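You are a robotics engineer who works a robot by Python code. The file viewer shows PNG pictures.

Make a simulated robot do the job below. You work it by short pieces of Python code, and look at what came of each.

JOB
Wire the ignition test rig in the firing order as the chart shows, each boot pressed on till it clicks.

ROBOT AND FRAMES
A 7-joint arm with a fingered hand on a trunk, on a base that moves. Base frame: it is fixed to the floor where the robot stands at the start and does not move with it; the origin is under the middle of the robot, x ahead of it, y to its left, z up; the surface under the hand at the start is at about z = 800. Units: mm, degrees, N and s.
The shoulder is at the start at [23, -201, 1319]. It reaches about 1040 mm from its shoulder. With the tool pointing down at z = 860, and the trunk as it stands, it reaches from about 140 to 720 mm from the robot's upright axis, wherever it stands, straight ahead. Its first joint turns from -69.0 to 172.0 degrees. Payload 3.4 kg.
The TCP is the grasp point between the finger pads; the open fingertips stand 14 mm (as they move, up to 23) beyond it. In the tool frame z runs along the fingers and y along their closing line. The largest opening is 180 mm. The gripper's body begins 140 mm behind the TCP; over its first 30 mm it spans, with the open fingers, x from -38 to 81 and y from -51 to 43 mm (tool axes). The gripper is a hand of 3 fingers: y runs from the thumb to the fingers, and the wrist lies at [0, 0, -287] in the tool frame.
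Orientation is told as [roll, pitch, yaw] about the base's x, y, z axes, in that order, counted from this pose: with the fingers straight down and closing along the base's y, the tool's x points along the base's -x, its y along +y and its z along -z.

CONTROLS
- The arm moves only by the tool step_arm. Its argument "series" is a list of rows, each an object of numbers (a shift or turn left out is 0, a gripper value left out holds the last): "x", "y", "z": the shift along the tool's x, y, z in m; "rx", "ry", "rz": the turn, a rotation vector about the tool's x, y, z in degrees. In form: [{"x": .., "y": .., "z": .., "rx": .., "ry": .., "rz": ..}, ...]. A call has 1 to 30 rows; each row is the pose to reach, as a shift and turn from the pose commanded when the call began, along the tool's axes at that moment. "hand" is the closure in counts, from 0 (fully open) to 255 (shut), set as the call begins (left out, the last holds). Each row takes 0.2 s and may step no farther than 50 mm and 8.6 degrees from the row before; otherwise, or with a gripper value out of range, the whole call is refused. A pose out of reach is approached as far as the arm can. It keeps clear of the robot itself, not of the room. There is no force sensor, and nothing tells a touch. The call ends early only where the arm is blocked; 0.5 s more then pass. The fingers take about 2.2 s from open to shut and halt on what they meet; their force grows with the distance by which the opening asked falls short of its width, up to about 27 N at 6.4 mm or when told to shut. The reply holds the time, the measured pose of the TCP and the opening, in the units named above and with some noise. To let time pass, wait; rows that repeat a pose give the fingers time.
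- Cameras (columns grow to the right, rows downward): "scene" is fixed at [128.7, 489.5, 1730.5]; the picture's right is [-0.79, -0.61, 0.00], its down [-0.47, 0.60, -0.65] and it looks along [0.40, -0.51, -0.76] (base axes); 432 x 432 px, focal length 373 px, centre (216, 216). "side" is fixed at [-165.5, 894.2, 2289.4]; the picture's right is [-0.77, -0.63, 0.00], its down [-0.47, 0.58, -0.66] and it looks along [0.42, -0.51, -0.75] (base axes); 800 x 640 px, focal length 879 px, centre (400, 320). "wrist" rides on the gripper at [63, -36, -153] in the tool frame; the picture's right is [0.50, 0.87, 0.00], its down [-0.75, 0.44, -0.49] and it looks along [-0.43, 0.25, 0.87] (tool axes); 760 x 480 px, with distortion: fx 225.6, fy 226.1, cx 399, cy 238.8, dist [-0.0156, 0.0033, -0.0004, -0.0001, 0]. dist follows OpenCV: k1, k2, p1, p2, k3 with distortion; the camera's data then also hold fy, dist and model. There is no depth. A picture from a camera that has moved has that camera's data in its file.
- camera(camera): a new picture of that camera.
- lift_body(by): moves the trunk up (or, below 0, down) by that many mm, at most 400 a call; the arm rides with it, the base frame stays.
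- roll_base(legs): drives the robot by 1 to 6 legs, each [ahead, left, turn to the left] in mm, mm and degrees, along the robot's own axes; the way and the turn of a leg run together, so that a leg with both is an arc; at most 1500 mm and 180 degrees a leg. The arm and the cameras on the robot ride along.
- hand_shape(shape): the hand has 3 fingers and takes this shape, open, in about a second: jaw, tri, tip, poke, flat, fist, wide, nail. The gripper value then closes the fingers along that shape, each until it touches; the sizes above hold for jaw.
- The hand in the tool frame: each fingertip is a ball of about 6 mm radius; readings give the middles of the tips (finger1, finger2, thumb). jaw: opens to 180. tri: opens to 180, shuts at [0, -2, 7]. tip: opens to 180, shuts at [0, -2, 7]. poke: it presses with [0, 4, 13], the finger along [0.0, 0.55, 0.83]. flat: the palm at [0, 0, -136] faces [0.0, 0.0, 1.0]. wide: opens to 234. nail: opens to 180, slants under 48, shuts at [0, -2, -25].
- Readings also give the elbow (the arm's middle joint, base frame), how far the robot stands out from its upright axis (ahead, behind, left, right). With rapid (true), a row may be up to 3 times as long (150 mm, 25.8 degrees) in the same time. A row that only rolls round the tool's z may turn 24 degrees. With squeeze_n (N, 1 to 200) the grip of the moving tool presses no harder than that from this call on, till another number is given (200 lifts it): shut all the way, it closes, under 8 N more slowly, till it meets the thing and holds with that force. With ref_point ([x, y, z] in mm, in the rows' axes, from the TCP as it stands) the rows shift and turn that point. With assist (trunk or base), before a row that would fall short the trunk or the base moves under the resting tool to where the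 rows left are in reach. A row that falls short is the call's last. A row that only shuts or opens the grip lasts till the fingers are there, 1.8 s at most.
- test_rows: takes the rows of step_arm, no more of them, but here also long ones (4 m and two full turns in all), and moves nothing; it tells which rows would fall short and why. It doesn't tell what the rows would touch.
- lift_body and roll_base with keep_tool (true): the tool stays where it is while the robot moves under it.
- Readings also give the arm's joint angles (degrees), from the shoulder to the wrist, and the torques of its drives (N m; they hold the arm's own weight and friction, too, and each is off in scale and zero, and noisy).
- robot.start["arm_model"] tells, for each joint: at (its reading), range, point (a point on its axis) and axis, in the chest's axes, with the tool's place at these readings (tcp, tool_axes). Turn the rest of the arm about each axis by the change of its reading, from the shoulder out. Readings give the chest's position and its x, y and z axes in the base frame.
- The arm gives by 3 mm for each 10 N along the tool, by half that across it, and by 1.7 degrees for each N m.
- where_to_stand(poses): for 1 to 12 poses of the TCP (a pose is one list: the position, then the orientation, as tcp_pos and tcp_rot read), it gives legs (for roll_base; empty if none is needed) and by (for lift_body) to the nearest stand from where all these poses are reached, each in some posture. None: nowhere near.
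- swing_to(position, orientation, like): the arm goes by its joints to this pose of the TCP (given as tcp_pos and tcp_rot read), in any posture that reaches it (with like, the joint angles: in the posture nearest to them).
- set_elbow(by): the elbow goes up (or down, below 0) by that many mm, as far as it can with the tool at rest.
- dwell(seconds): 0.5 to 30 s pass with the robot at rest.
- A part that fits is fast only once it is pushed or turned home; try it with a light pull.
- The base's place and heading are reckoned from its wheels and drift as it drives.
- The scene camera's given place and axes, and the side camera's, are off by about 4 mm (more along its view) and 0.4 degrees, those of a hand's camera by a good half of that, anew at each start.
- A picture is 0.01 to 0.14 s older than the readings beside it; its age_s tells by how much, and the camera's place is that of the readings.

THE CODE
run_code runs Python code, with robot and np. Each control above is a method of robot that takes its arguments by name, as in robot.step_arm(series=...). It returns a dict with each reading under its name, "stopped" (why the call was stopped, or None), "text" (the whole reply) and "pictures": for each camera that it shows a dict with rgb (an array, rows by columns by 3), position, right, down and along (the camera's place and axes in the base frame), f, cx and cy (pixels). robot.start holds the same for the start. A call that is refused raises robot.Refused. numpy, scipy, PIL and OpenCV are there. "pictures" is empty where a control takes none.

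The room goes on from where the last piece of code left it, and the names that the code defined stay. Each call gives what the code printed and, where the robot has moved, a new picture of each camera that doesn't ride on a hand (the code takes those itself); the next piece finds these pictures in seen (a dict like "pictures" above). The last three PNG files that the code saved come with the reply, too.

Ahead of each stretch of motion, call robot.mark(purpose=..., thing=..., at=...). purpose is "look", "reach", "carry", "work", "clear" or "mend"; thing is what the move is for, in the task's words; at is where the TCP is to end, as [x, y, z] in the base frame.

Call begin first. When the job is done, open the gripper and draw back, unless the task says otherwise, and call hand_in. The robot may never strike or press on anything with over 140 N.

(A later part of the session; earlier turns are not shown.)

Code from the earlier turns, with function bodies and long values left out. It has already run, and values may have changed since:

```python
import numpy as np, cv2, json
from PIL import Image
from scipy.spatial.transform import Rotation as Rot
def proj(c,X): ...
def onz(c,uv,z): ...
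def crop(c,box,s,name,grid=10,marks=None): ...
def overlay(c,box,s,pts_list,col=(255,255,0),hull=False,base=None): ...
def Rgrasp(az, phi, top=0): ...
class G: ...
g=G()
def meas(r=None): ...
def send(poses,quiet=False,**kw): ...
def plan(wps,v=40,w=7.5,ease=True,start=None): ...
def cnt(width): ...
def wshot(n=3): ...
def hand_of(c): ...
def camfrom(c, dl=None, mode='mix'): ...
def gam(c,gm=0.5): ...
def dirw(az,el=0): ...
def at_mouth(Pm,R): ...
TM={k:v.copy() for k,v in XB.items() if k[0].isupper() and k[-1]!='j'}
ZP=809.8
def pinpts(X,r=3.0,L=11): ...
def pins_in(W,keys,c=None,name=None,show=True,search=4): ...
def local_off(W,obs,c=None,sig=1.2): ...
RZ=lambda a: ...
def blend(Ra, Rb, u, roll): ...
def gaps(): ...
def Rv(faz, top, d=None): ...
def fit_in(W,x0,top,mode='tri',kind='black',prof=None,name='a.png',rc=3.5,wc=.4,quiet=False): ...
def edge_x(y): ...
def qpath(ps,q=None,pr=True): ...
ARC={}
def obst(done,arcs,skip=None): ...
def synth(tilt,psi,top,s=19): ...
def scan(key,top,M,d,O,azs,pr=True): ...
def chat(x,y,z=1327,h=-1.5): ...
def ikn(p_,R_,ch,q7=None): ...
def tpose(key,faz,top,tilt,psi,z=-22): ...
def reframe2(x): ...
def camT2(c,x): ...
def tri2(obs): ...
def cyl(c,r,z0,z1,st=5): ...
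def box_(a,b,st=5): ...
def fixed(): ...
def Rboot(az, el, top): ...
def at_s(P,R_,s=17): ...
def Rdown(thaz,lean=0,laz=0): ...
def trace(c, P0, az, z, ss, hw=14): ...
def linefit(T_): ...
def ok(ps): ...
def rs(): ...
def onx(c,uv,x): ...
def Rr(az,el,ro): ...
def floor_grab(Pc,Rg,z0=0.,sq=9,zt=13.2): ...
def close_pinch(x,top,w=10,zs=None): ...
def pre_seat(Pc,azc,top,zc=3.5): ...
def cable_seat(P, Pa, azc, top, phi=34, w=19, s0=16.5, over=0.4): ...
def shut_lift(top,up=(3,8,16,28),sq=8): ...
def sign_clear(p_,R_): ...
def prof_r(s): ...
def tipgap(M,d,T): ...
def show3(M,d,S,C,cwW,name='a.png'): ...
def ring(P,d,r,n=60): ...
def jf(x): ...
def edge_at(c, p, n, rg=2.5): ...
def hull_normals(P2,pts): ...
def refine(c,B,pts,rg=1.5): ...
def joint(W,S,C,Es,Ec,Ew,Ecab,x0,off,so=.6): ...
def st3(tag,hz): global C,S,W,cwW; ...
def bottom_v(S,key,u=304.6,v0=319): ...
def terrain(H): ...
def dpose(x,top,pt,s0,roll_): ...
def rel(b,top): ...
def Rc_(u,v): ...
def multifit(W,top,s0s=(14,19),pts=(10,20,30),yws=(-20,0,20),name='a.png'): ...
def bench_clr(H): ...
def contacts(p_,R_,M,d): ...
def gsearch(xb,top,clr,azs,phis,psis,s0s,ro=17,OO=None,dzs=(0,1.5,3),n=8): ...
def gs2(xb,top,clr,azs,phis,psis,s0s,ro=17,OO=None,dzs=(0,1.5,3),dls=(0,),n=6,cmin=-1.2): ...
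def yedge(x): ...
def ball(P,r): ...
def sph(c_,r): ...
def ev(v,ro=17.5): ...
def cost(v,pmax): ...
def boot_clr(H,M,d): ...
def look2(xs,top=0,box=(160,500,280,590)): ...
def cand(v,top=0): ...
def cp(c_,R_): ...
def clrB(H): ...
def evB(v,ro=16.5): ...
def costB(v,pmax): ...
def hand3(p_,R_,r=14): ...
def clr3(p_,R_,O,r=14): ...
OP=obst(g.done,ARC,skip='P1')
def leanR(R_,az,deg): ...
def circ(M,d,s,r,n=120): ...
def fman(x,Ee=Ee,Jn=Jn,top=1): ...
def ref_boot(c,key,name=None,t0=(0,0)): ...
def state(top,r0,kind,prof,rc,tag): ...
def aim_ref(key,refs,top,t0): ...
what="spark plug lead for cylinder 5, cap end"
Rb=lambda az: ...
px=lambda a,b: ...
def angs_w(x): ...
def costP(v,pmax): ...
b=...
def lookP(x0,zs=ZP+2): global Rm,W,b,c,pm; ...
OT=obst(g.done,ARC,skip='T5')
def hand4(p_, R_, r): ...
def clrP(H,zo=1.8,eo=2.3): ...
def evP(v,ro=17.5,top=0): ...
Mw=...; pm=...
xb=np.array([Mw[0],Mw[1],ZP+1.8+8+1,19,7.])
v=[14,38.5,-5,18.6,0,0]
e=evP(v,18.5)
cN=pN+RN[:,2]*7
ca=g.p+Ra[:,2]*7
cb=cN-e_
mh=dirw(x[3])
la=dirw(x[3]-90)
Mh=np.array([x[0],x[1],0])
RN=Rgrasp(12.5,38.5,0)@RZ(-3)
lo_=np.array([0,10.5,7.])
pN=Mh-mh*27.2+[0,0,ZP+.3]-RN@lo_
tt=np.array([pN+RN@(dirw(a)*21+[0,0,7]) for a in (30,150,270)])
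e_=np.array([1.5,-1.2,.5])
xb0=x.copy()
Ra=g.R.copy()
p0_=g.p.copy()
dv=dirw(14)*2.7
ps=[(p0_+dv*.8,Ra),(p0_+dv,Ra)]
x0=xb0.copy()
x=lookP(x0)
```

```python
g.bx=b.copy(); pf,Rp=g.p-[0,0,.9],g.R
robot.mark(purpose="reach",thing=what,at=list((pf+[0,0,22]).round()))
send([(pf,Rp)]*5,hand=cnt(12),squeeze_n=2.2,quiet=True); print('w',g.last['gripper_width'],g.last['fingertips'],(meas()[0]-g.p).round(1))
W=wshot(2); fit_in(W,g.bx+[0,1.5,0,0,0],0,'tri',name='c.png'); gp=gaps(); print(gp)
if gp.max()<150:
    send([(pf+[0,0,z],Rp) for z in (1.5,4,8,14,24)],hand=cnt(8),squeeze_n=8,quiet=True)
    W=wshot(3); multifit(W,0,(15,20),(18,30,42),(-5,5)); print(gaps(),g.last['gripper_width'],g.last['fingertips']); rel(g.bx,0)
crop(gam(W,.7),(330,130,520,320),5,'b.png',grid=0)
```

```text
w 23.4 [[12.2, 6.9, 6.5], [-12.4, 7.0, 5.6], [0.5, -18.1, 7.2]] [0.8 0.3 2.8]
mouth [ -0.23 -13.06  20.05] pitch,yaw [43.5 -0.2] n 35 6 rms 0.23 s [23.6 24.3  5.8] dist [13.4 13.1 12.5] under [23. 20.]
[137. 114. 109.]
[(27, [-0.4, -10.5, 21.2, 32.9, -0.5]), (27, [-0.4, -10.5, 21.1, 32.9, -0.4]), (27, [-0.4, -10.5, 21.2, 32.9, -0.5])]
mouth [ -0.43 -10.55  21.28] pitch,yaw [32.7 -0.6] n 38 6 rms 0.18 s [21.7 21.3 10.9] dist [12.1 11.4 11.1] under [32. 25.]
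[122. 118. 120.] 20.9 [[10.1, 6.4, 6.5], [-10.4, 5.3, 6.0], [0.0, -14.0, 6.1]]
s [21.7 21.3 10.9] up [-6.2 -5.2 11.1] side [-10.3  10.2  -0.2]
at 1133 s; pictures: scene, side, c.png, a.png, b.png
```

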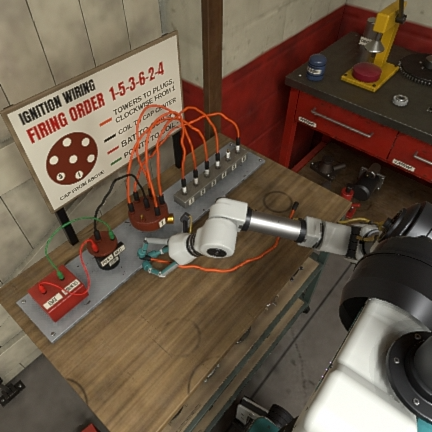

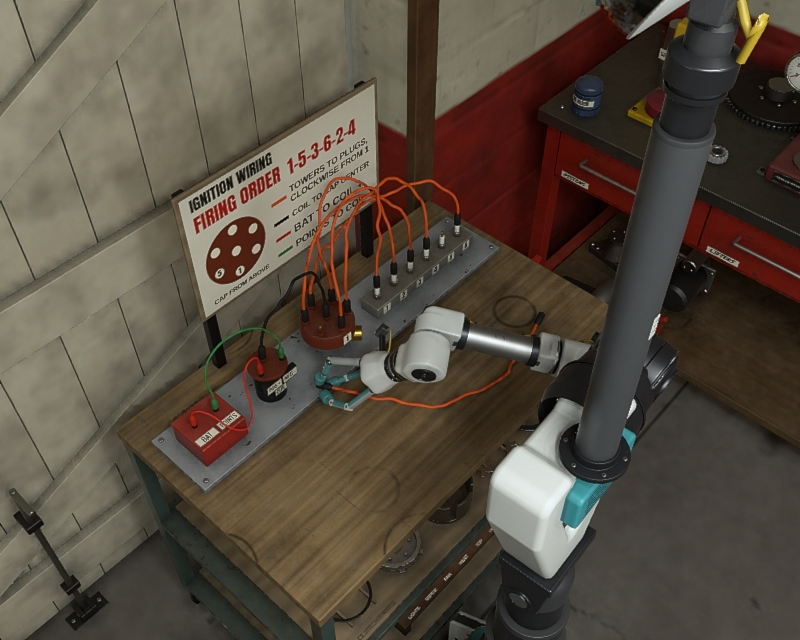

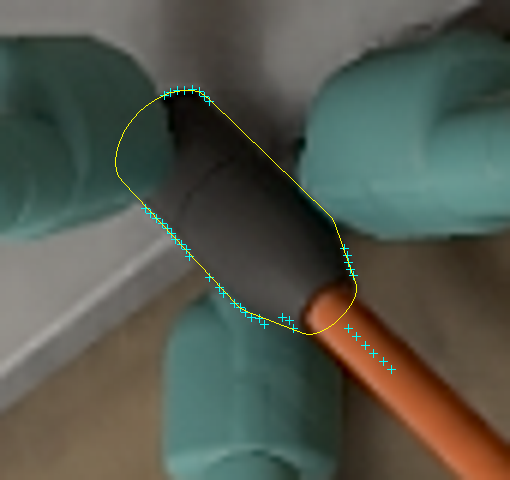

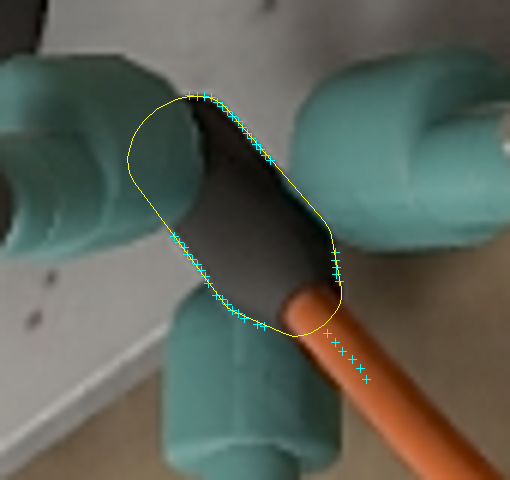

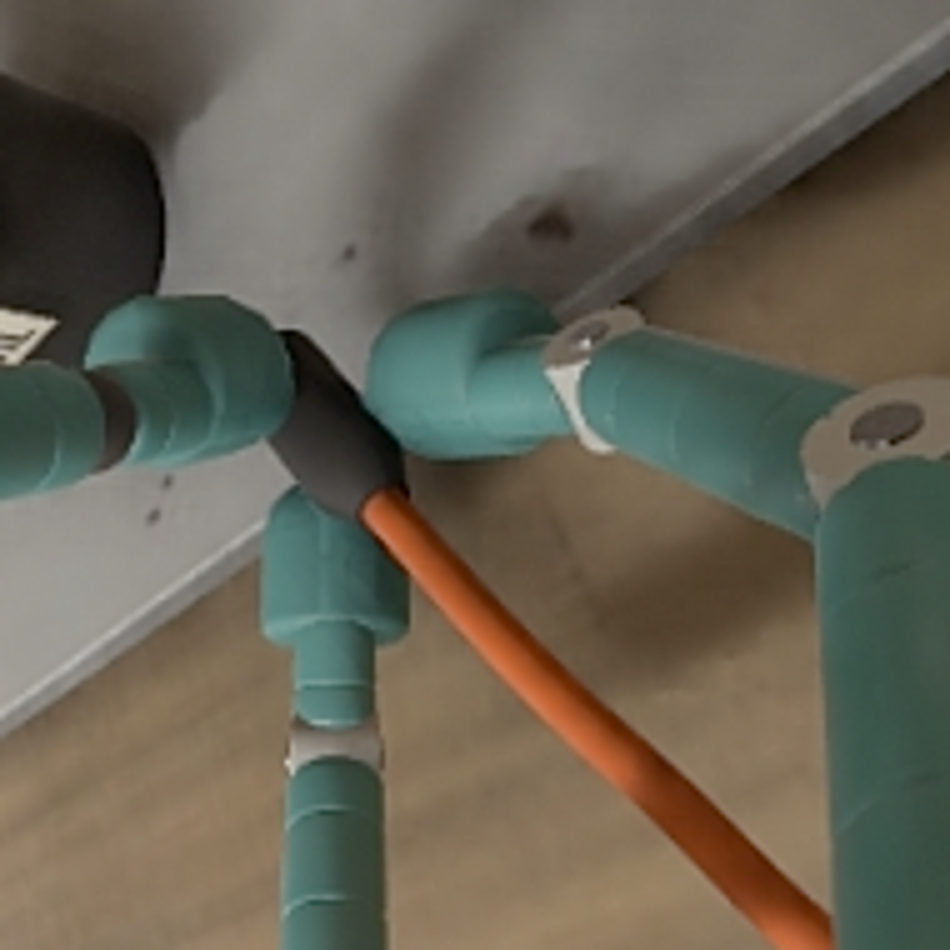

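```python
for faz in range(120,175,9):
    R_=Rv(faz,0); p_=TM['T5']-[0,0,11.3]-R_@g.M
    print(faz,[a for a in clr3(p_,R_,OT,14) if a[1]!='T5'][:3],[a for a in clr3(p_+[0,0,30],R_,OT,14) if a[1]!='T5'][:1])
RT=Rv(142,0); mo=g.p+g.R@g.M; tw=-130; Ra=g.R.copy()
wps=[at_mouth(mo+[-22,0,30],blend(Ra,RT,(.15,.1),tw)),at_mouth([620,75,920],blend(Ra,RT,(.6,.5),tw)),at_mouth([632,55,945],blend(Ra,RT,(.95,.9),tw))]
ps=plan(wps,22,8); print(len(ps)); OT['coil']=(np.array([TM['HT']-[0,0,z] for z in (40,60,80)]),48); OT['cap']=OP['cap']
print([clr3(p1,R_,OT,14)[0][:2] for p1,R_ in ps[::2]]); q=qpath(ps,pr=True)
if ok(ps):
    robot.mark(purpose="carry",thing=what,at=list(at_mouth(TM['T5']+[0,0,19],RT)[0].round()))
    send(ps,hand=255,squeeze_n=8,quiet=True); W=wshot(3); multifit(W,0,(17,22),(15,30),(-8,8)); print(gaps(),g.last['gripper_width'],g.last['fingertips'],g.last['joint angles'],g.last['elbow'])
    c=camfrom(W); obs,_=pins_in(W,['T5'],c,search=8); Wt=W
    Image.fromarray(gam(W,.8)['rgb'].astype(np.uint8)).resize((1520,960)).save('c.png')
```

```text
120 [(3.8, 'T1', '2', 937), (3.9, 'aE', '2', 951), (7.9, 'T3', '1', 937)] [(-2.7, 'aK', '1', 1080)]
129 [(-0.0, 'aE', '2', 955), (2.5, 'T1', '2', 937), (10.9, 'T3', '1', 937)] [(1.4, 'aE', '2', 979)]
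138 [(-4.3, 'aE', '2', 959), (2.7, 'T1', '2', 937), (13.8, 'T3', '1', 937)] [(-2.2, 'aE', '2', 982)]
147 [(-7.5, 'aE', '2', 967), (4.2, 'T1', '2', 937), (14.2, 'CC', '2', 937)] [(-6.0, 'aE', '2', 990)]
156 [(-10.2, 'aE', '2', 971), (6.9, 'T1', '2', 937), (11.2, 'CC', '2', 937)] [(-8.4, 'aE', '2', 994)]
165 [(-7.8, 'aE', '2', 979), (8.1, 'CC', '2', 937), (10.3, 'T1', '2', 937)] [(-10.9, 'aE', '2', 1002)]
174 [(-4.2, 'aE', '2', 986), (5.3, 'CC', '2', 937), (8.1, 'aK', '2', 946)] [(-9.5, 'aE', '2', 1010)]
19
[(57.5, 'cap'), (67.3, 'cap'), (72.0, 'cap'), (77.3, 'cap'), (81.2, 'T1'), (82.9, 'T1'), (83.0, 'T1'), (82.8, 'T1'), (69.7, 'aK'), (65.4, 'aK')]
[[  10   38  -24  113 -158   54   15    0]
 [  19   42  -30  120 -157   71    3    0]
 [  29   43  -37  122 -154   83  -13    0]
 [  38   43  -44  122 -154   93  -29    0]
 [  47   42  -49  118 -148   99  -48    0]
 [  55   40  -56  113 -145  103  -68    0]
 [  59   38  -60  110 -144  105  -80    0]] [  59   38  -60  110 -144  105  -80    0]
[(29, [2.2, -9.1, 22.9, 26.5, 9.8]), (29, [2.2, -9.1, 22.9, 26.5, 9.8]), (29, [2.2, -9.1, 22.9, 26.5, 9.9])]
mouth [ 2.19 -9.08 22.92] pitch,yaw [26.5  9.8] n 37 5 rms 0.15 s [20.  23.1 13.4] dist [11.1 11.  11.1] under [16. 53.]
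[111. 126. 123.] 15.8 [[7.8, 6.0, 6.7], [-10.7, 6.0, 6.7], [0.2, -13.1, 6.1]] [67.6, 38.3, -68.0, 106.1, -137.4, 102.3, -77.6] [355.0, -175.8, 1192.3]
  T5 [-3.04  0.78] 1.0 0.03;
at 1137 s; pictures: scene, side, a.png, c.png
```

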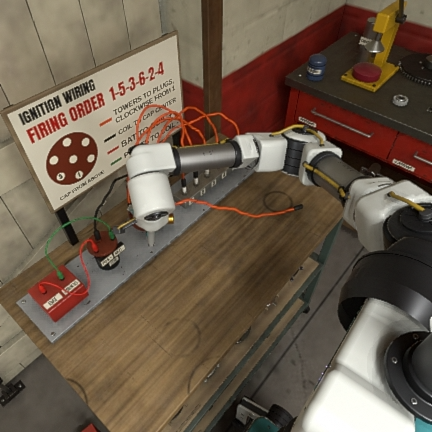

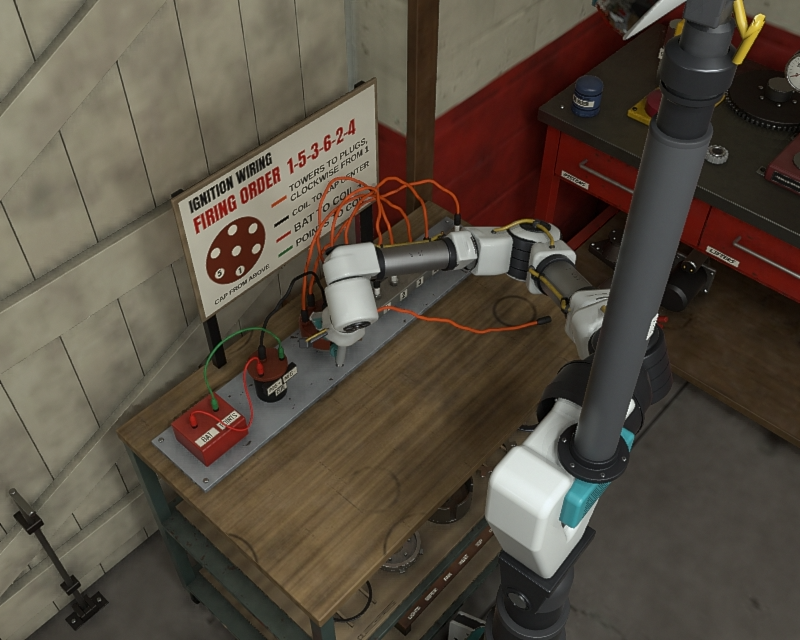

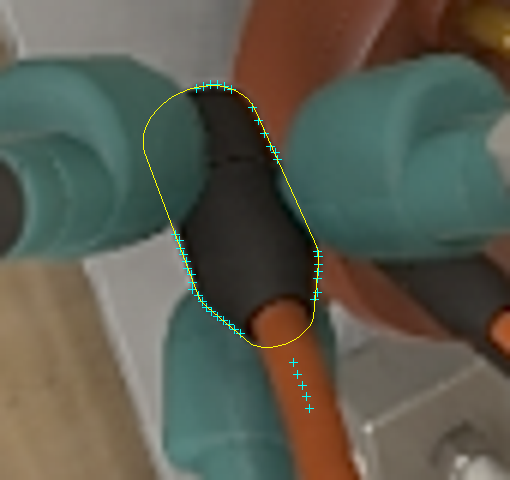

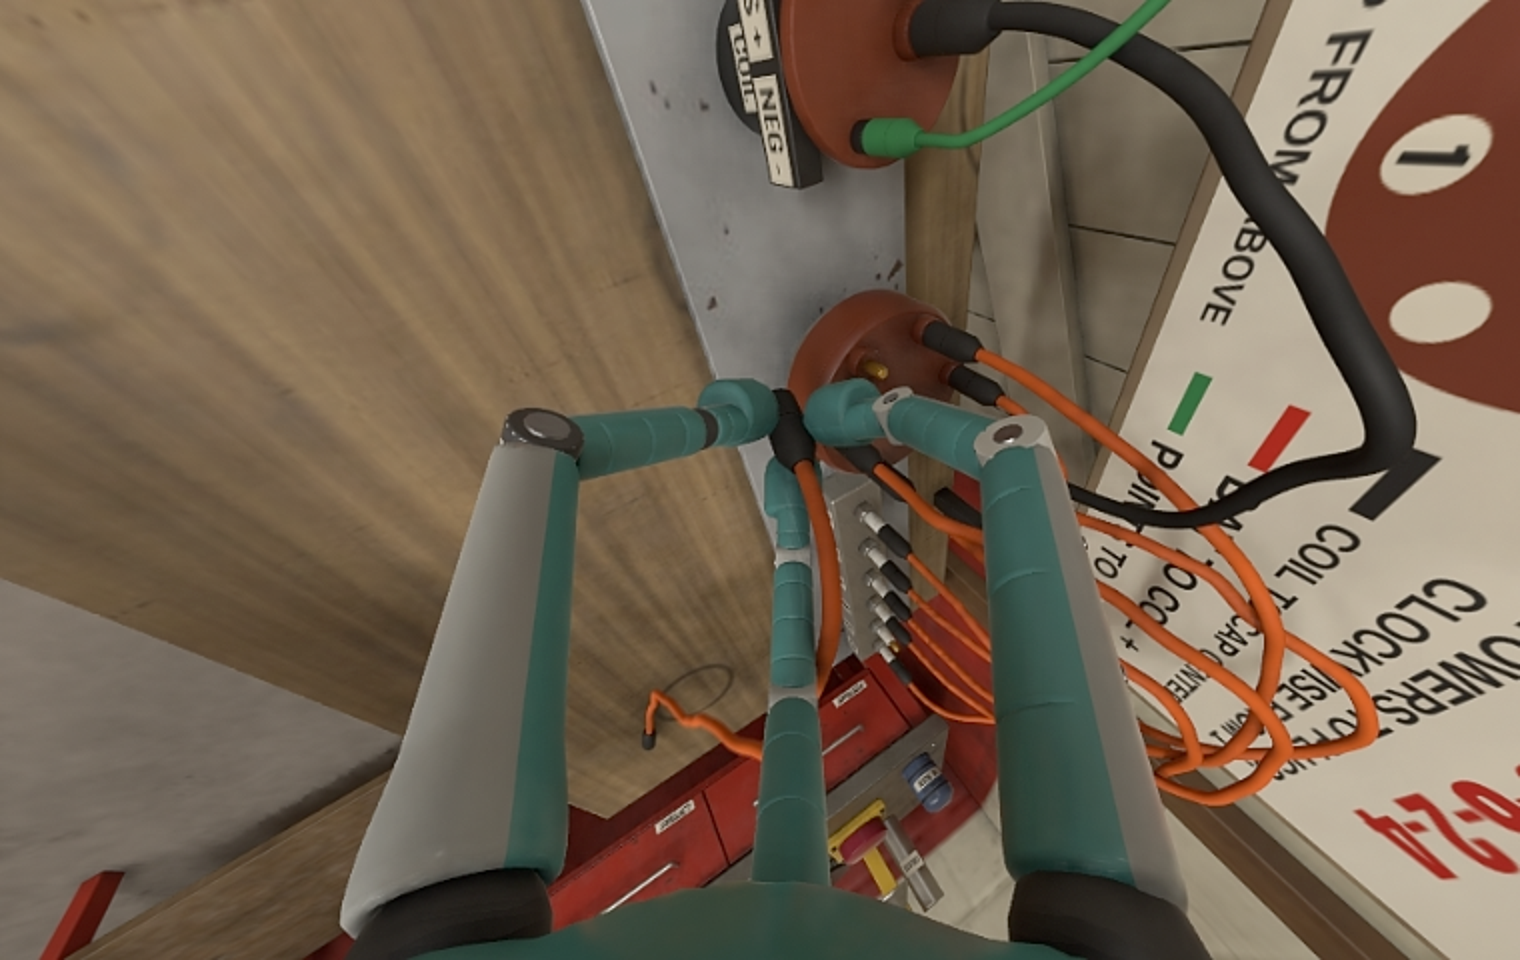

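```python
o5=local_off(W,obs,c,sig=np.array([3,3,.8])); print('T5 off',o5.round(2),'err',(W['tp']-W['cp']).round(1)); ref_boot(c,'T3',t0=o5[:2]); ref_boot(c,'T6',t0=o5[:2])
for faz in range(132,180,8):
    R_=Rv(faz,0); p_=TM['T5']-[0,0,11.3]-R_@g.M
    print(faz,[a for a in clr3(p_,R_,OT,13) if a[1] not in('T5','cap')][:4],[a for a in clr3(p_+[0,0,30],R_,OT,13) if a[1]!='T5'][:1])
```

```text
T5 off [-3.74  1.14 -0.18] err [ 9.4 -0.7  2.4]
T3 off [-4.76  2.05] 45 0.21
T6 off [-5.06  2.25] 49 0.16
132 [(-10.6, 'aK', 'p', 1078), (3.1, 'aE', '2', 967), (7.0, 'T3', '1', 937), (9.2, 'T1', '2', 937)] [(-7.5, 'aK', '1', 1078)]
140 [(-1.4, 'aK', 'p', 1078), (1.5, 'aE', '2', 971), (9.7, 'T1', '2', 937), (10.8, 'T3', '1', 937)] [(-10.9, 'aK', '1', 1078)]
148 [(-0.2, 'aE', '2', 979), (6.1, 'aK', 'p', 1080), (10.8, 'T1', '2', 937), (14.3, 'T3', '1', 934)] [(-3.6, 'aK', '1', 1075)]
156 [(-1.9, 'aE', '2', 986), (12.6, 'T1', '2', 937), (13.7, 'CC', '2', 937), (14.0, 'aK', 'p', 1080)] [(0.2, 'aE', '2', 998)]
164 [(-3.3, 'aE', '2', 990), (12.0, 'CC', '2', 937), (14.5, 'aK', '2', 950), (14.7, 'T1', '2', 937)] [(0.4, 'aE', '2', 1006)]
172 [(-3.8, 'aE', '2', 998), (10.5, 'CC', '2', 937), (12.5, 'aK', '2', 950), (17.2, 'T1', '2', 937)] [(0.3, 'aE', '2', 1017)]
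at 1137 s; pictures: none, as the robot has not moved
```

```python
r=robot.camera(camera='wrist'); print([k for k in r if k!='pictures']); 
if 'tcp_pos' in r: print(r['tcp_pos'],g.p.round(1),r.get('joint angles'),r.get('elbow'),r.get('fingertips'))
W=wshot(2); hp,hR=hand_of(W); print((hp-g.p).round(1),(meas()[0]-g.p).round(1),np.degrees(Rot.from_matrix(g.R.T@hR).as_rotvec()).round(1),g.last['text'][:600])
```

```text
['stopped', 'text', 'taken']
[7.9 1.  3.5] [ 9.4 -0.7  2.4] [ 1.7 -1.8 -1.3] t: 1136.8
tcp_pos: [637.3, 53.6, 970.8]
tcp_rot: [30.0, 7.4, -138.0]
gripper_width: 15.8
shape: tri
fingertips: [[7.8, 6.0, 6.7], [-10.7, 6.0, 6.7], [0.2, -13.1, 6.1]]
joint angles: [67.6, 38.3, -68.0, 106.1, -137.4, 102.3, -77.6]
joint torques: [24.05, 1.33, 9.76, 3.25, 0.57, -0.11, 0.06]
elbow: [355.0, -175.8, 1192.3]
joints allow a turn about the tool's z of: [270.0, -110.0]
trunk travel left (down, up): [-413.0, 130.0]
robot x, y, heading: [55.6, 259.2, -3.3]
stands out: [626.0, 282.0, 261.0, 500.0]
chest position: [63.2, 252.5, 1305.5]
chest axes: [[0.9981, -0.06, -0.0146], [0.0601, 0.998
at 1137 s; pictures: none, as the robot has not moved
```

```python
import inspect
W=wshot(3); Image.fromarray(gam(W,.75)['rgb']).save('a.png')
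print('err',(W['tp']-W['cp']).round(1),np.degrees(Rot.from_matrix(W['tR']@W['cR'].T).as_rotvec()).round(2))
r=robot.camera(camera='side'); print(r['text'])
Image.fromarray(r['pictures']['side']['rgb']).save('b.png')
```

```text
err [ 9.4 -0.7  2.4] [-0.15  2.78  0.57]
taken
at 1137 s; pictures: a.png, b.png
```

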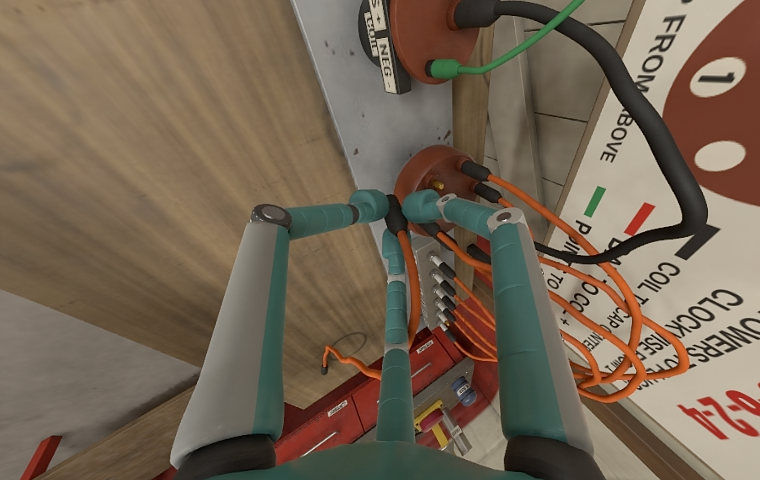

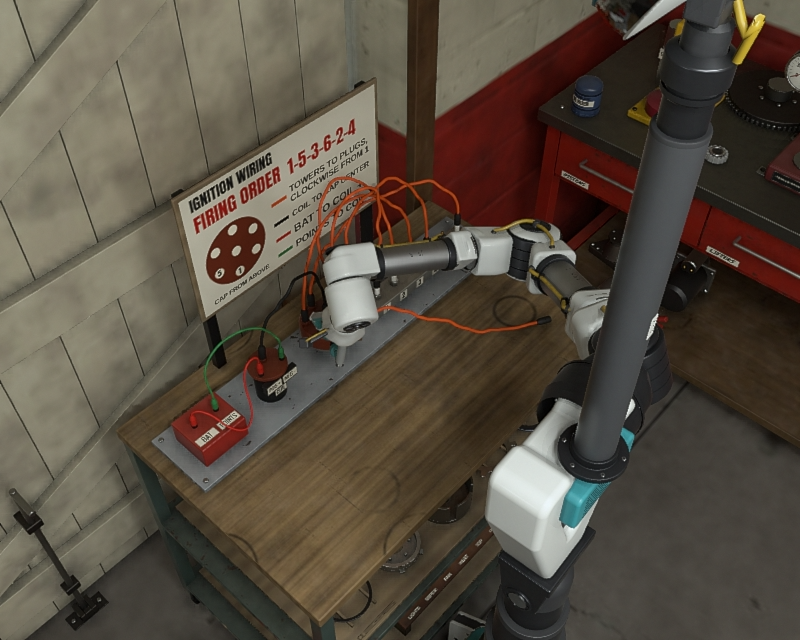

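```python
for p_,R_,r in g.log[-5:]:
    pm,Rm=meas(r); print(r['t'],p_.round(1),(pm-p_).round(1),np.degrees(Rot.from_matrix(Rm@R_.T).as_rotvec()).round(1),r['joint angles'],r['joint torques'],r['elbow'],r['stopped'])
print(g.log[-1][2]['text'])
print(robot.start['arm_model'])
r=robot.camera(camera='scene'); print({k:v for k,v in r.items() if k!='pictures'})
Image.fromarray(r['pictures']['scene']['rgb']).resize((864,864),Image.LANCZOS).save('a.png')
```

```text
1128.0 [643.3  83.9 822.2] [ 0.5 -1.5  1.7] [0.  2.9 0.8] [10.2, 36.7, -24.5, 108.1, -155.1, 51.7, 14.4] [13.36, 9.4, 6.57, 6.74, 0.85, -0.53, 0.07] [134.7, -166.2, 1000.1] None
1129.6 [643.3  83.9 819.8] [ 0.6 -0.2  2.8] [0.  2.8 0.8] [10.1, 36.7, -24.5, 107.9, -155.1, 51.4, 14.3] [12.19, 9.91, 6.6, 6.47, 0.77, -0.46, 0.1] [134.7, -166.2, 1000.1] None
1131.0 [643.3  83.9 818.9] [0.8 0.3 2.8] [-0.   2.6  1. ] [10.1, 36.7, -24.5, 107.7, -155.1, 51.2, 14.2] [10.11, 11.28, 5.88, 5.88, 0.97, -0.03, 0.1] [134.7, -166.2, 1000.1] None
1132.5 [643.3  83.9 842.9] [1.3 0.2 1.3] [-0.2  2.7  0.9] [11.4, 37.5, -24.2, 110.3, -154.1, 54.4, 15.2] [12.59, 10.57, 7.07, 6.98, 0.8, -0.53, 0.11] [141.0, -172.0, 1004.8] None
1136.8 [627.9  54.3 968.4] [ 9.4 -0.7  2.4] [-0.2  2.8  0.6] [67.6, 38.3, -68.0, 106.1, -137.4, 102.3, -77.6] [24.05, 1.33, 9.76, 3.25, 0.57, -0.11, 0.06] [355.0, -175.8, 1192.3] None
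t: 1136.8
tcp_pos: [637.3, 53.6, 970.8]
tcp_rot: [30.0, 7.4, -138.0]
gripper_width: 15.8
shape: tri
fingertips: [[7.8, 6.0, 6.7], [-10.7, 6.0, 6.7], [0.2, -13.1, 6.1]]
joint angles: [67.6, 38.3, -68.0, 106.1, -137.4, 102.3, -77.6]
joint torques: [24.05, 1.33, 9.76, 3.25, 0.57, -0.11, 0.06]
elbow: [355.0, -175.8, 1192.3]
joints allow a turn about the tool's z of: [270.0, -110.0]
trunk travel left (down, up): [-413.0, 130.0]
robot x, y, heading: [55.6, 259.2, -3.3]
stands out: [626.0, 282.0, 261.0, 500.0]
chest position: [63.2, 252.5, 1305.5]
chest axes: [[0.9981, -0.06, -0.0146], [0.0601, 0.9982, 0.0038], [0.0143, -0.0047, 0.9999]]
{'at': [-27.27, 132.36, 24.4, 122.3, -62.02, 63.43, 134.92], 'range': [[-66.0, 170.0], [-23.0, 147.0], [-147.0, 147.0], [2.0, 144.0], [-164.0, 164.0], [-115.0, 115.0], [-172.0, 172.0]], 'point': [[17.3, -119.9, 1.1], [17.3, -194.8, 1.5], [52.8, -279.8, 71.1], [166.1, -469.2, 228.8], [263.3, -413.0, 192.1], [370.6, -214.3, 83.8], [371.3, -214.8, 28.8]], 'axis': [[0.0, -1.0, 0.0046], [-0.8898, 0.0022, 0.4563], [0.3074, -0.7361, 0.603], [-0.0605, 0.6173, 0.7844], [0.6384, 0.628, -0.445], [-0.706, 0.7081, -0.0135], [0.0113, -0.0077, -0.9999]], 'slides': [False, False, False, False, False, False, False], 'tcp': [373.9, -216.6, -203.4], 'tool_axes': [[-0.9999, 0.0001, -0.0113], [0.0002, 1.0, -0.0077], [0.0113, -0.0077, -0.9999]]}
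{'stopped': None, 'text': 'taken', 'taken': ''}
at 1137 s; pictures: a.png
```

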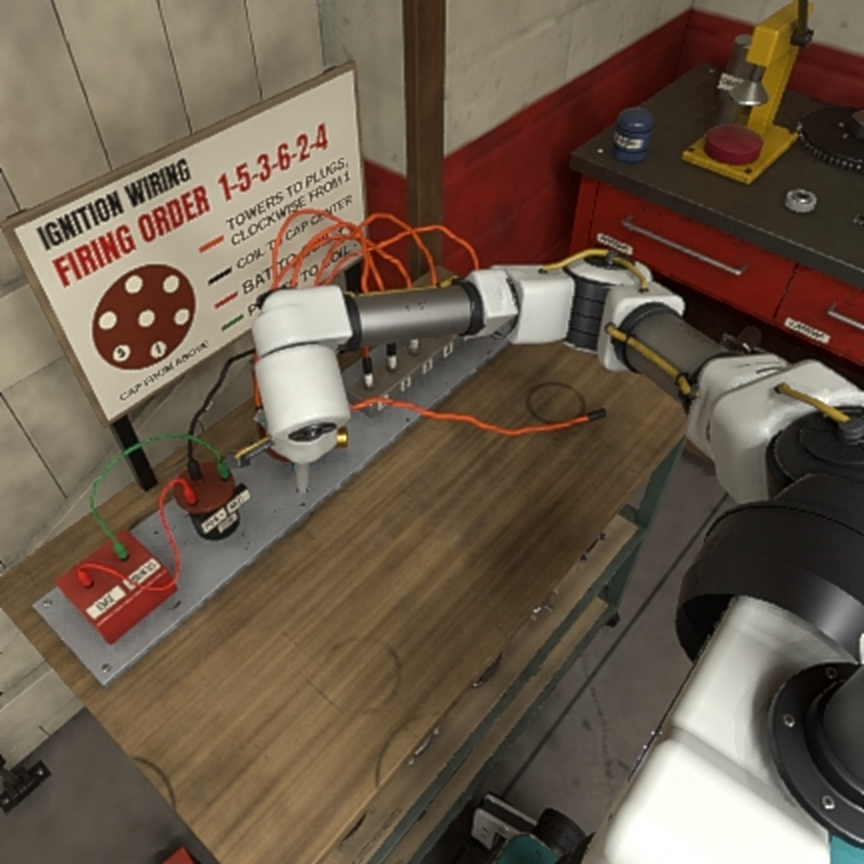

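```python
W=rs(); print(g.p.round(1)); 
top=0; g.top=0
im=multifit(W,0); print(gaps(), 'axis',(g.R@g.d).round(3),'mouth',(g.p+g.R@g.M).round(1))
O=obst(g.done,ARC,skip='T5')
for faz in (135,145,156,165,175,190):
    RT=Rv(faz,0); pT=at_mouth(TM['T5']+[0,0,-11.3],RT)[0]; pH=at_mouth(TM['T5']+[0,0,19],RT)[0]
    print(faz,clr3(pT,RT,O)[:4],clr3(pH,RT,O)[:3],'open',clr3(pT,RT,O,r=20)[:2])
RT=Rv(156,0); ps=plan([at_mouth(TM['T5']+[-30,14,24],blend(g.R,RT,.7,0)),at_mouth(TM['T5']+[0,0,19],RT)],v=25,w=6); print(len(ps),ok(ps)); qpath(ps)
for p_,R_ in ps: print(clr3(p_,R_,O)[:3])
```

```text
[636.9  54.1 971.4]
[(31, [2.2, -9.1, 22.9, 26.4, 9.9]), (31, [2.2, -9.1, 22.9, 26.4, 9.8]), (30, [2.2, -9.1, 22.9, 26.4, 9.9])]
mouth [ 2.23 -9.07 22.86] pitch,yaw [26.5  9.9] n 37 6 rms 0.14 s [19.9 23.1 13.4] dist [11.1 11.  11.1] under [15. 54.]
[111. 126. 123.] axis [ 0.262  0.153 -0.953] mouth [643.2  55.  947.6]
135 [(-7.5, 'aK', 'p', 1078), (1.5, 'aE', '2', 967), (7.9, 'T3', '1', 937), (8.8, 'T1', '2', 937)] [(-9.8, 'aK', '1', 1078), (2.6, 'aE', '2', 990), (15.1, 'aF', '1', 966)] open [(-7.5, 'aK', 'p', 1078), (-3.7, 'aE', '2', 967)]
145 [(-0.2, 'aE', '2', 975), (3.0, 'aK', 'p', 1078), (9.9, 'T1', '2', 937), (12.6, 'T3', '1', 934)] [(-6.7, 'aK', '1', 1075), (0.2, 'aE', '2', 994), (19.4, 'aF', '1', 962)] open [(-5.5, 'aE', '2', 975), (3.0, 'aK', 'p', 1078)]
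156 [(-2.5, 'aE', '2', 986), (12.3, 'T1', '2', 937), (13.1, 'CC', '2', 937), (13.8, 'aK', 'p', 1080)] [(-0.4, 'aE', '2', 998), (3.5, 'aK', '1', 1075), (24.0, 'aF', '1', 962)] open [(-6.8, 'aE', '2', 986), (9.6, 'CC', '2', 937)]
165 [(-3.8, 'aE', '2', 990), (11.2, 'CC', '2', 937), (13.5, 'aK', '2', 950), (14.9, 'T1', '2', 937)] [(-0.1, 'aE', '2', 1010), (11.7, 'aK', '1', 1072), (26.6, 'CC', '2', 937)] open [(-6.9, 'aE', '2', 994), (7.1, 'CC', '2', 937)]
175 [(-4.3, 'aE', '2', 1002), (9.5, 'CC', '2', 937), (11.0, 'aK', '2', 954), (18.1, 'T1', '2', 937)] [(-0.1, 'aE', '2', 1021), (8.6, 'aK', '2', 998), (26.2, 'CC', '2', 937)] open [(-7.1, 'aE', '2', 1006), (5.2, 'CC', '2', 937)]
190 [(-4.3, 'aE', '2', 1013), (6.8, 'aK', '2', 982), (8.6, 'CC', '2', 937), (16.8, 'T1', 't', 925)] [(-0.4, 'aE', '2', 1040), (3.3, 'aK', '2', 1002), (20.6, 'T1', 't', 937)] open [(-5.4, 'aE', '2', 1017), (1.7, 'aK', '2', 974)]
7 True
[[  68   39  -68  105 -137  101  -81    0]
 [  69   38  -69  101 -136  101  -87    0]
 [  70   37  -70   98 -135  100  -93    0]
 [  72   36  -71   94 -134   99 -100    0]
 [  73   35  -72   89 -134   98 -107    0]
 [  73   34  -72   86 -133   97 -111    0]
 [  74   34  -72   84 -133   96 -113    0]] [  74   34  -72   84 -133   96 -113    0]
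[(49.2, 'aK', '1', 1072), (65.8, 'T1', '2', 937), (66.3, 'aE', '2', 963)]
[(40.3, 'aK', '1', 1069), (53.6, 'aE', '2', 967), (55.1, 'T1', '2', 937)]
[(30.8, 'aK', '1', 1063), (38.9, 'aE', '2', 971), (43.5, 'T1', '2', 937)]
[(22.7, 'aK', '1', 1063), (23.5, 'aE', '2', 975), (33.2, 'T1', '2', 937)]
[(7.1, 'aE', '2', 982), (13.4, 'aK', '1', 1066), (27.0, 'T1', '2', 937)]
[(0.2, 'aE', '2', 994), (6.8, 'aK', '1', 1072), (27.5, 'T1', '2', 937)]
[(-0.4, 'aE', '2', 998), (3.5, 'aK', '1', 1075), (24.0, 'aF', '1', 962)]
at 1137 s; pictures: scene, side, a.png
```

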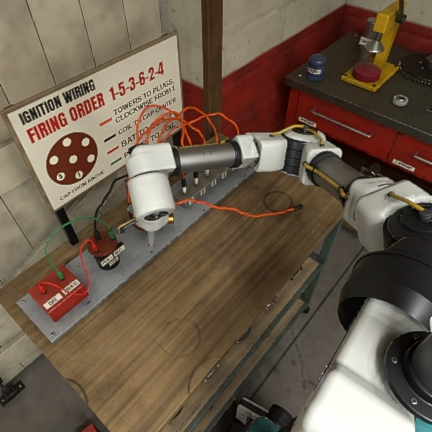

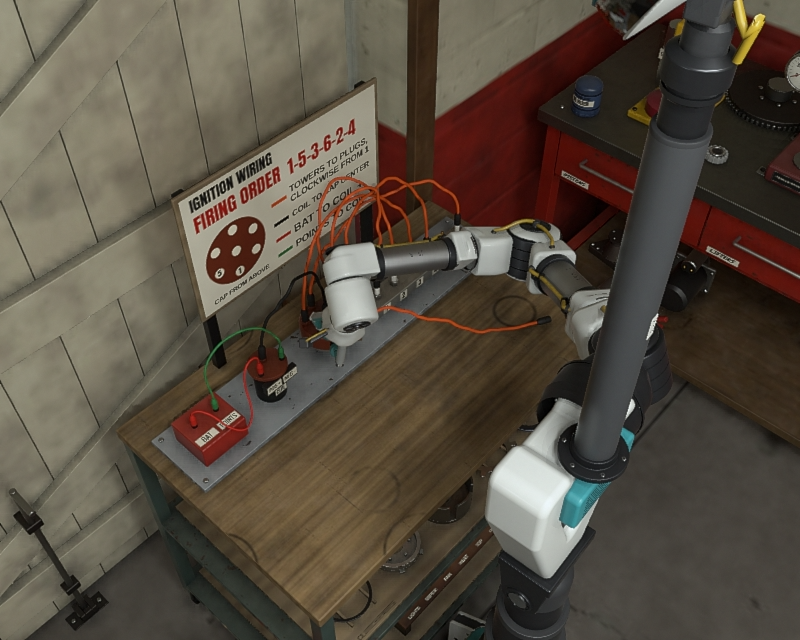

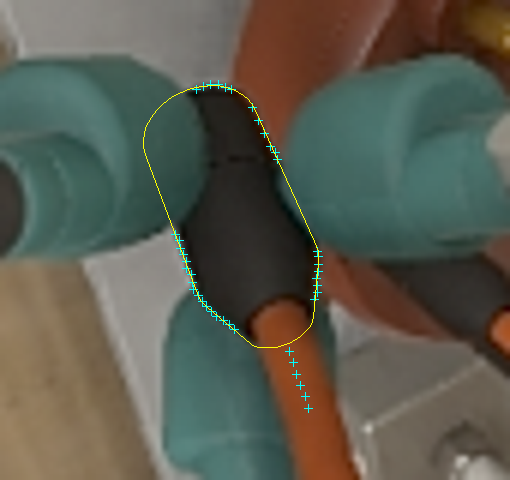

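```python
print(what)
robot.mark(purpose="carry",thing=what,at=list(ps[-1][0].round()))
send(ps)
W=wshot(3); im=multifit(W,0,name=None); print(gaps(),'axis',(W['tR']@g.d).round(3))
c=camfrom(W); obs,ims=pins_in(W,['T5'],c)
Image.fromarray(gam(W,.75)['rgb']).save('a.png')
lst=[im]
for k in ('T3','T6','T1','CC'):
    try: t,i2=ref_boot(c,k,t0=(0.5,1.5)); lst.append(i2)
    except Exception as e: print(k,e)
Image.fromarray(np.hstack(lst)).save('b.png')
```

```text
spark plug lead for cylinder 5, cap end
t 1139.2 pos [709.8  16.6 960.9] err [-0.9 -0.8 -1.2] rot [-0.   0.1  0.3] w 15.4 stop None
  q [74.4, 33.7, -73.4, 84.8, -132.8, 96.6, -112.0] tau [27.61, 1.37, 9.95, 3.09, 0.63, -0.22, 0.04] elbow [384.2, -151.7, 1218.4] tips [[8.4, 7.0, 5.7], [-8.7, 7.3, 7.6], [0.2, -13.1, 6.1]] chest [63.7, 252.6, 1305.5]
[(25, [3.0, -6.6, 23.7, 16.9, 10.5]), (25, [3.0, -6.6, 23.6, 17.0, 10.5]), (24, [3.0, -6.6, 23.6, 17.0, 10.5])]
mouth [ 2.98 -6.59 23.66] pitch,yaw [16.9 10.5] n 37 6 rms 0.19 s [19.8 21.2 15.2] dist [12.  11.7 11.3] under [ 9. 78.]
[ 92. 137. 130.] axis [ 0.147 -0.068 -0.987]
  T5 [ 1.93 -1.  ] 1.0 0.15;
T3 off [1.24 1.37] 39 0.19
T6 off [1.13 1.24] 16 0.23
T1 off [1.26 0.78] 23 0.12
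CC off [1.16 6.48] 11 0.43
at 1140 s; pictures: scene, side, a.png
```

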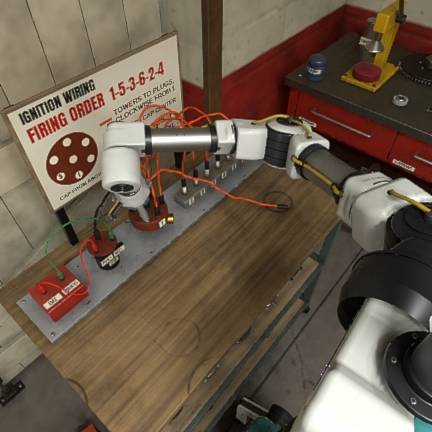

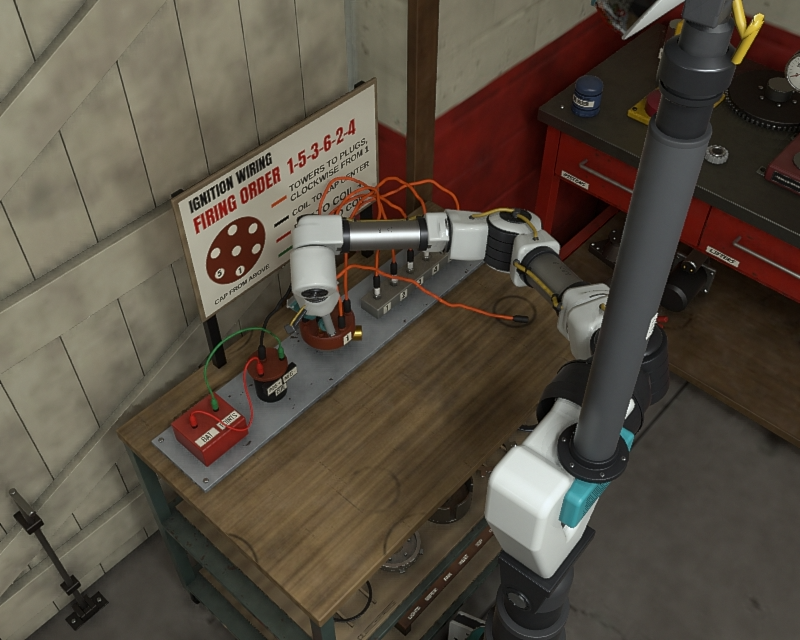

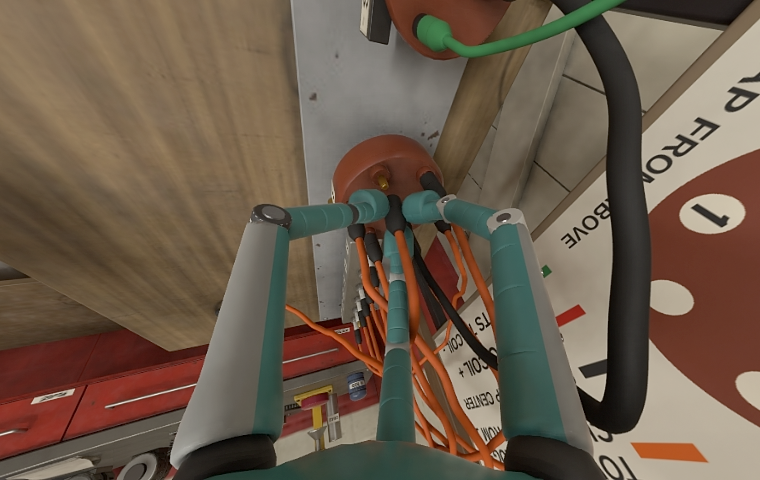

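```python
print(obs, (onz(c,obs['T5'],TM['T5'][2])-TM['T5']).round(2))
Image.fromarray(np.hstack([im]+[np.array(Image.fromarray(i).resize((480,480))) for i in ims])).save('a.png')
for faz in (150,156,162,168,175):
    RT=Rv(faz,0); pT=at_mouth(TM['T5']+[0,0,-11.3],RT)[0]; pH=at_mouth(TM['T5']+[0,0,7],RT)[0]
    print(faz,RT[:,2].round(2),clr3(pT,RT,O)[:4],clr3(pH,RT,O)[:3],'open',clr3(pT,RT,O,r=20)[:2])
```

```text
{'T5': array([384.42155001, 185.67365961])} [1.66 0.86 0.  ]
150 [ 0.15 -0.3  -0.94] [(-9.3, 'aK', 'p', 1080), (-5.2, 'aE', '2', 998), (10.9, 'CC', '2', 937), (11.7, 'T1', '2', 937)] [(-8.7, 'aK', '1', 1081), (-3.5, 'aE', '2', 1002), (16.1, 'T3', '1', 937)] open [(-9.3, 'aK', 'p', 1080), (-8.4, 'aE', '2', 1002)]
156 [ 0.18 -0.29 -0.94] [(-4.8, 'aE', '2', 1006), (-3.5, 'aK', 'p', 1080), (9.3, 'CC', '2', 937), (13.7, 'T1', '2', 937)] [(-5.3, 'aK', '1', 1081), (-3.0, 'aE', '2', 1013), (17.4, 'CC', '2', 937)] open [(-7.7, 'aE', '2', 1010), (-3.5, 'aK', 'p', 1080)]
162 [ 0.21 -0.27 -0.94] [(-4.5, 'aE', '2', 1013), (0.9, 'aK', 'p', 1082), (8.0, 'CC', '2', 937), (15.8, 'T1', '2', 937)] [(-2.5, 'aE', '2', 1021), (-0.1, 'aK', '1', 1080), (16.5, 'CC', '2', 937)] open [(-6.4, 'aE', '2', 1017), (0.9, 'aK', 'p', 1082)]
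168 [ 0.24 -0.24 -0.94] [(-2.8, 'aE', '2', 1013), (5.4, 'aK', 'p', 1082), (7.0, 'CC', '2', 937), (18.0, 'T1', '2', 937)] [(-1.8, 'aE', '2', 1033), (5.1, 'aK', '1', 1080), (15.9, 'CC', '2', 937)] open [(-4.1, 'aE', '2', 1017), (2.9, 'CC', '2', 937)]
175 [ 0.26 -0.21 -0.94] [(0.3, 'aE', '2', 1017), (4.0, 'aK', '2', 994), (6.3, 'CC', '2', 937), (20.7, 'T1', '2', 937)] [(-0.1, 'aE', '2', 1033), (2.7, 'aK', '2', 998), (15.6, 'CC', '2', 937)] open [(-0.5, 'aE', '2', 1017), (0.3, 'aK', '2', 966)]
at 1140 s; pictures: a.png
```

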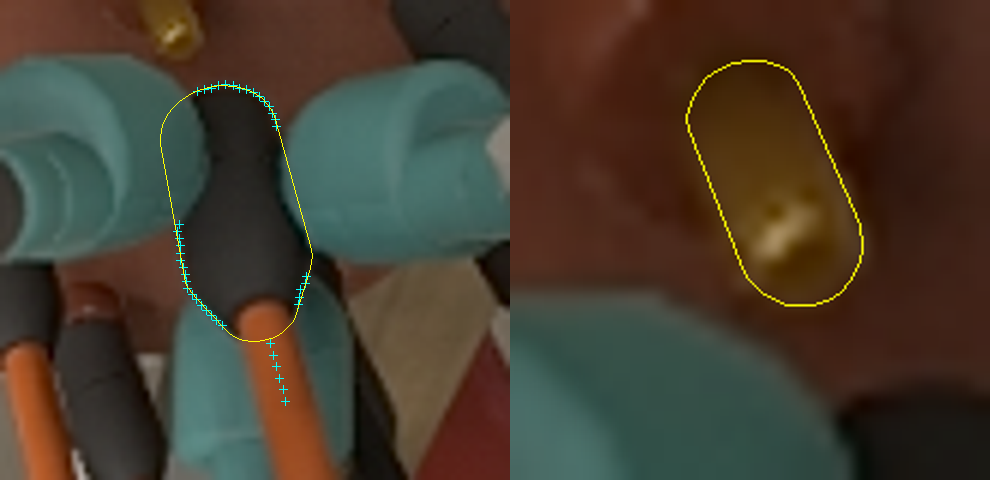

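```python
RT=Rv(165,0); tg=TM['T5']+[1.5,1.0,0]
pT=at_mouth(tg+[0,0,7.5],RT); robot.mark(purpose="carry",thing=what,at=list(pT[0].round()))
ps=plan([at_mouth(tg+[0,0,14],blend(g.R,RT,.7,0)),pT],v=8,w=4); print(len(ps))
if ok(ps): send(ps)
g.wc=.2
t=aim_ref('T5',['T3','T1'],0,(1.2,1.2))
c=camfrom(g.W2); obs,ims=pins_in(g.W2,['T5'],c)
if obs: print((onz(c,obs['T5'],TM['T5'][2])-TM['T5']).round(2))
Image.fromarray(gam(g.W2,.75)['rgb']).save('a.png')
```

```text
6
t 1142.0 pos [713.4  16.6 951. ] err [ 0.5 -0.7  0.2] rot [0.1 0.  0.1] w 15.3 stop None
  q [74.6, 33.4, -72.3, 77.5, -125.1, 94.0, -127.2] tau [27.14, 0.26, 9.31, 3.69, 0.67, -0.25, 0.09] elbow [381.6, -148.0, 1221.9] tips [[8.4, 7.0, 5.7], [-8.7, 7.3, 7.6], [0.2, -13.1, 6.1]] chest [63.7, 252.5, 1305.5]
mouth [ 3.63 -5.96 24.31] pitch,yaw [14.5 12.1] n 31 6 rms 0.19 s [19.8 21.7 16.2] dist [12.  11.8 11.5] under [ 2. 86.]
T3 off [ 4.03 -0.72] 4 0.29
T1 off [1.36 0.14] 29 0.11
mouth-target [-0.04  1.29  7.07] axis [ 0.047  0.016 -0.999] err [ 0.5 -0.7  0.2] [ 92. 137. 131.]
  T5 [ 0.68 -6.13] 0.69 0.49;
[-0.76  6.04  0.  ]
at 1142 s; pictures: scene, side, b.png, a.png
```

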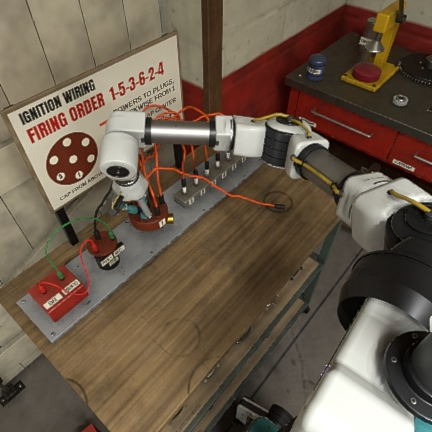

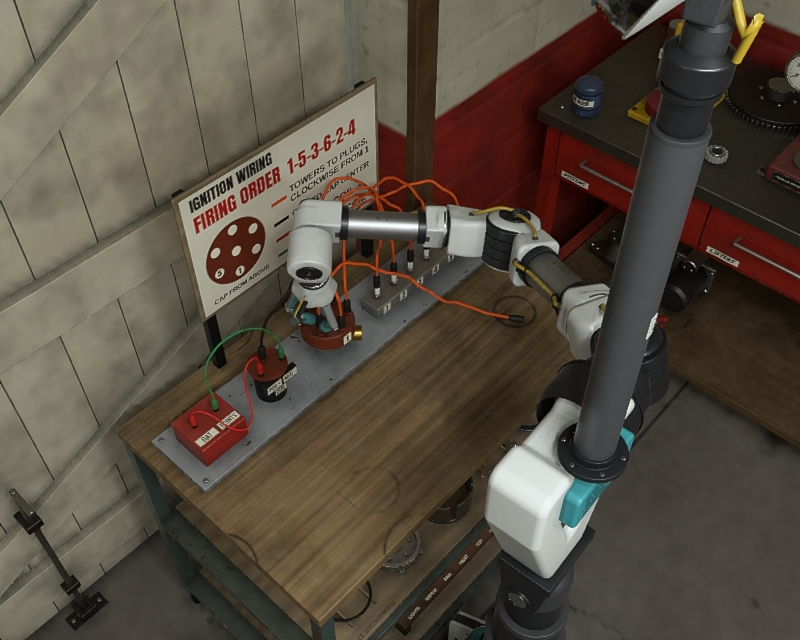

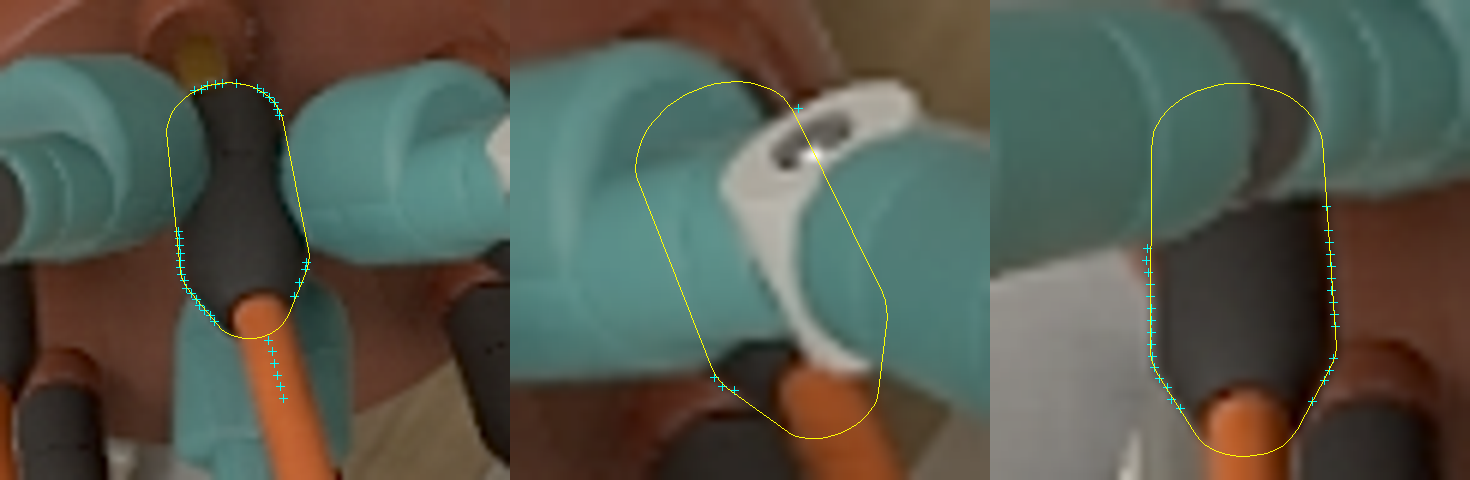

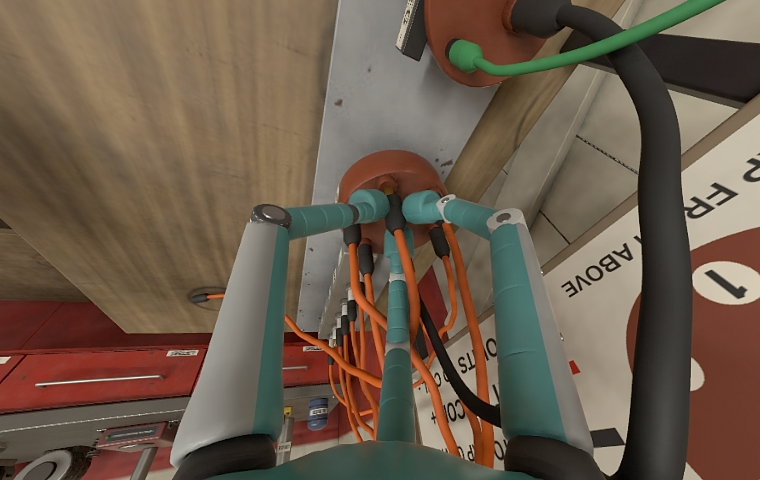

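```python
W=g.W2; c=camfrom(W); lst=[]
for k in ('T1','T4','T6'):
    t,i2=ref_boot(c,k,t0=(1.3,.6)); lst.append(i2)
tg=TM['T5']+[1.6,.5,0]; q=proj(c,tg); box=[int(q[0])-16,int(q[1])-20,int(q[0])+16,int(q[1])+12]
lst.append(overlay(c,box,15,[pinpts(tg,3.1,11)],hull=True,base=crop(gam(c,.7),box,15,None,grid=0)))
Image.fromarray(np.hstack(lst)).save('a.png')
```

```text
T1 off [1.37 0.13] 29 0.11
T4 off [1.88 0.88] 50 0.25
T6 off [1.8  0.47] 47 0.21
at 1142 s; pictures: a.png
```

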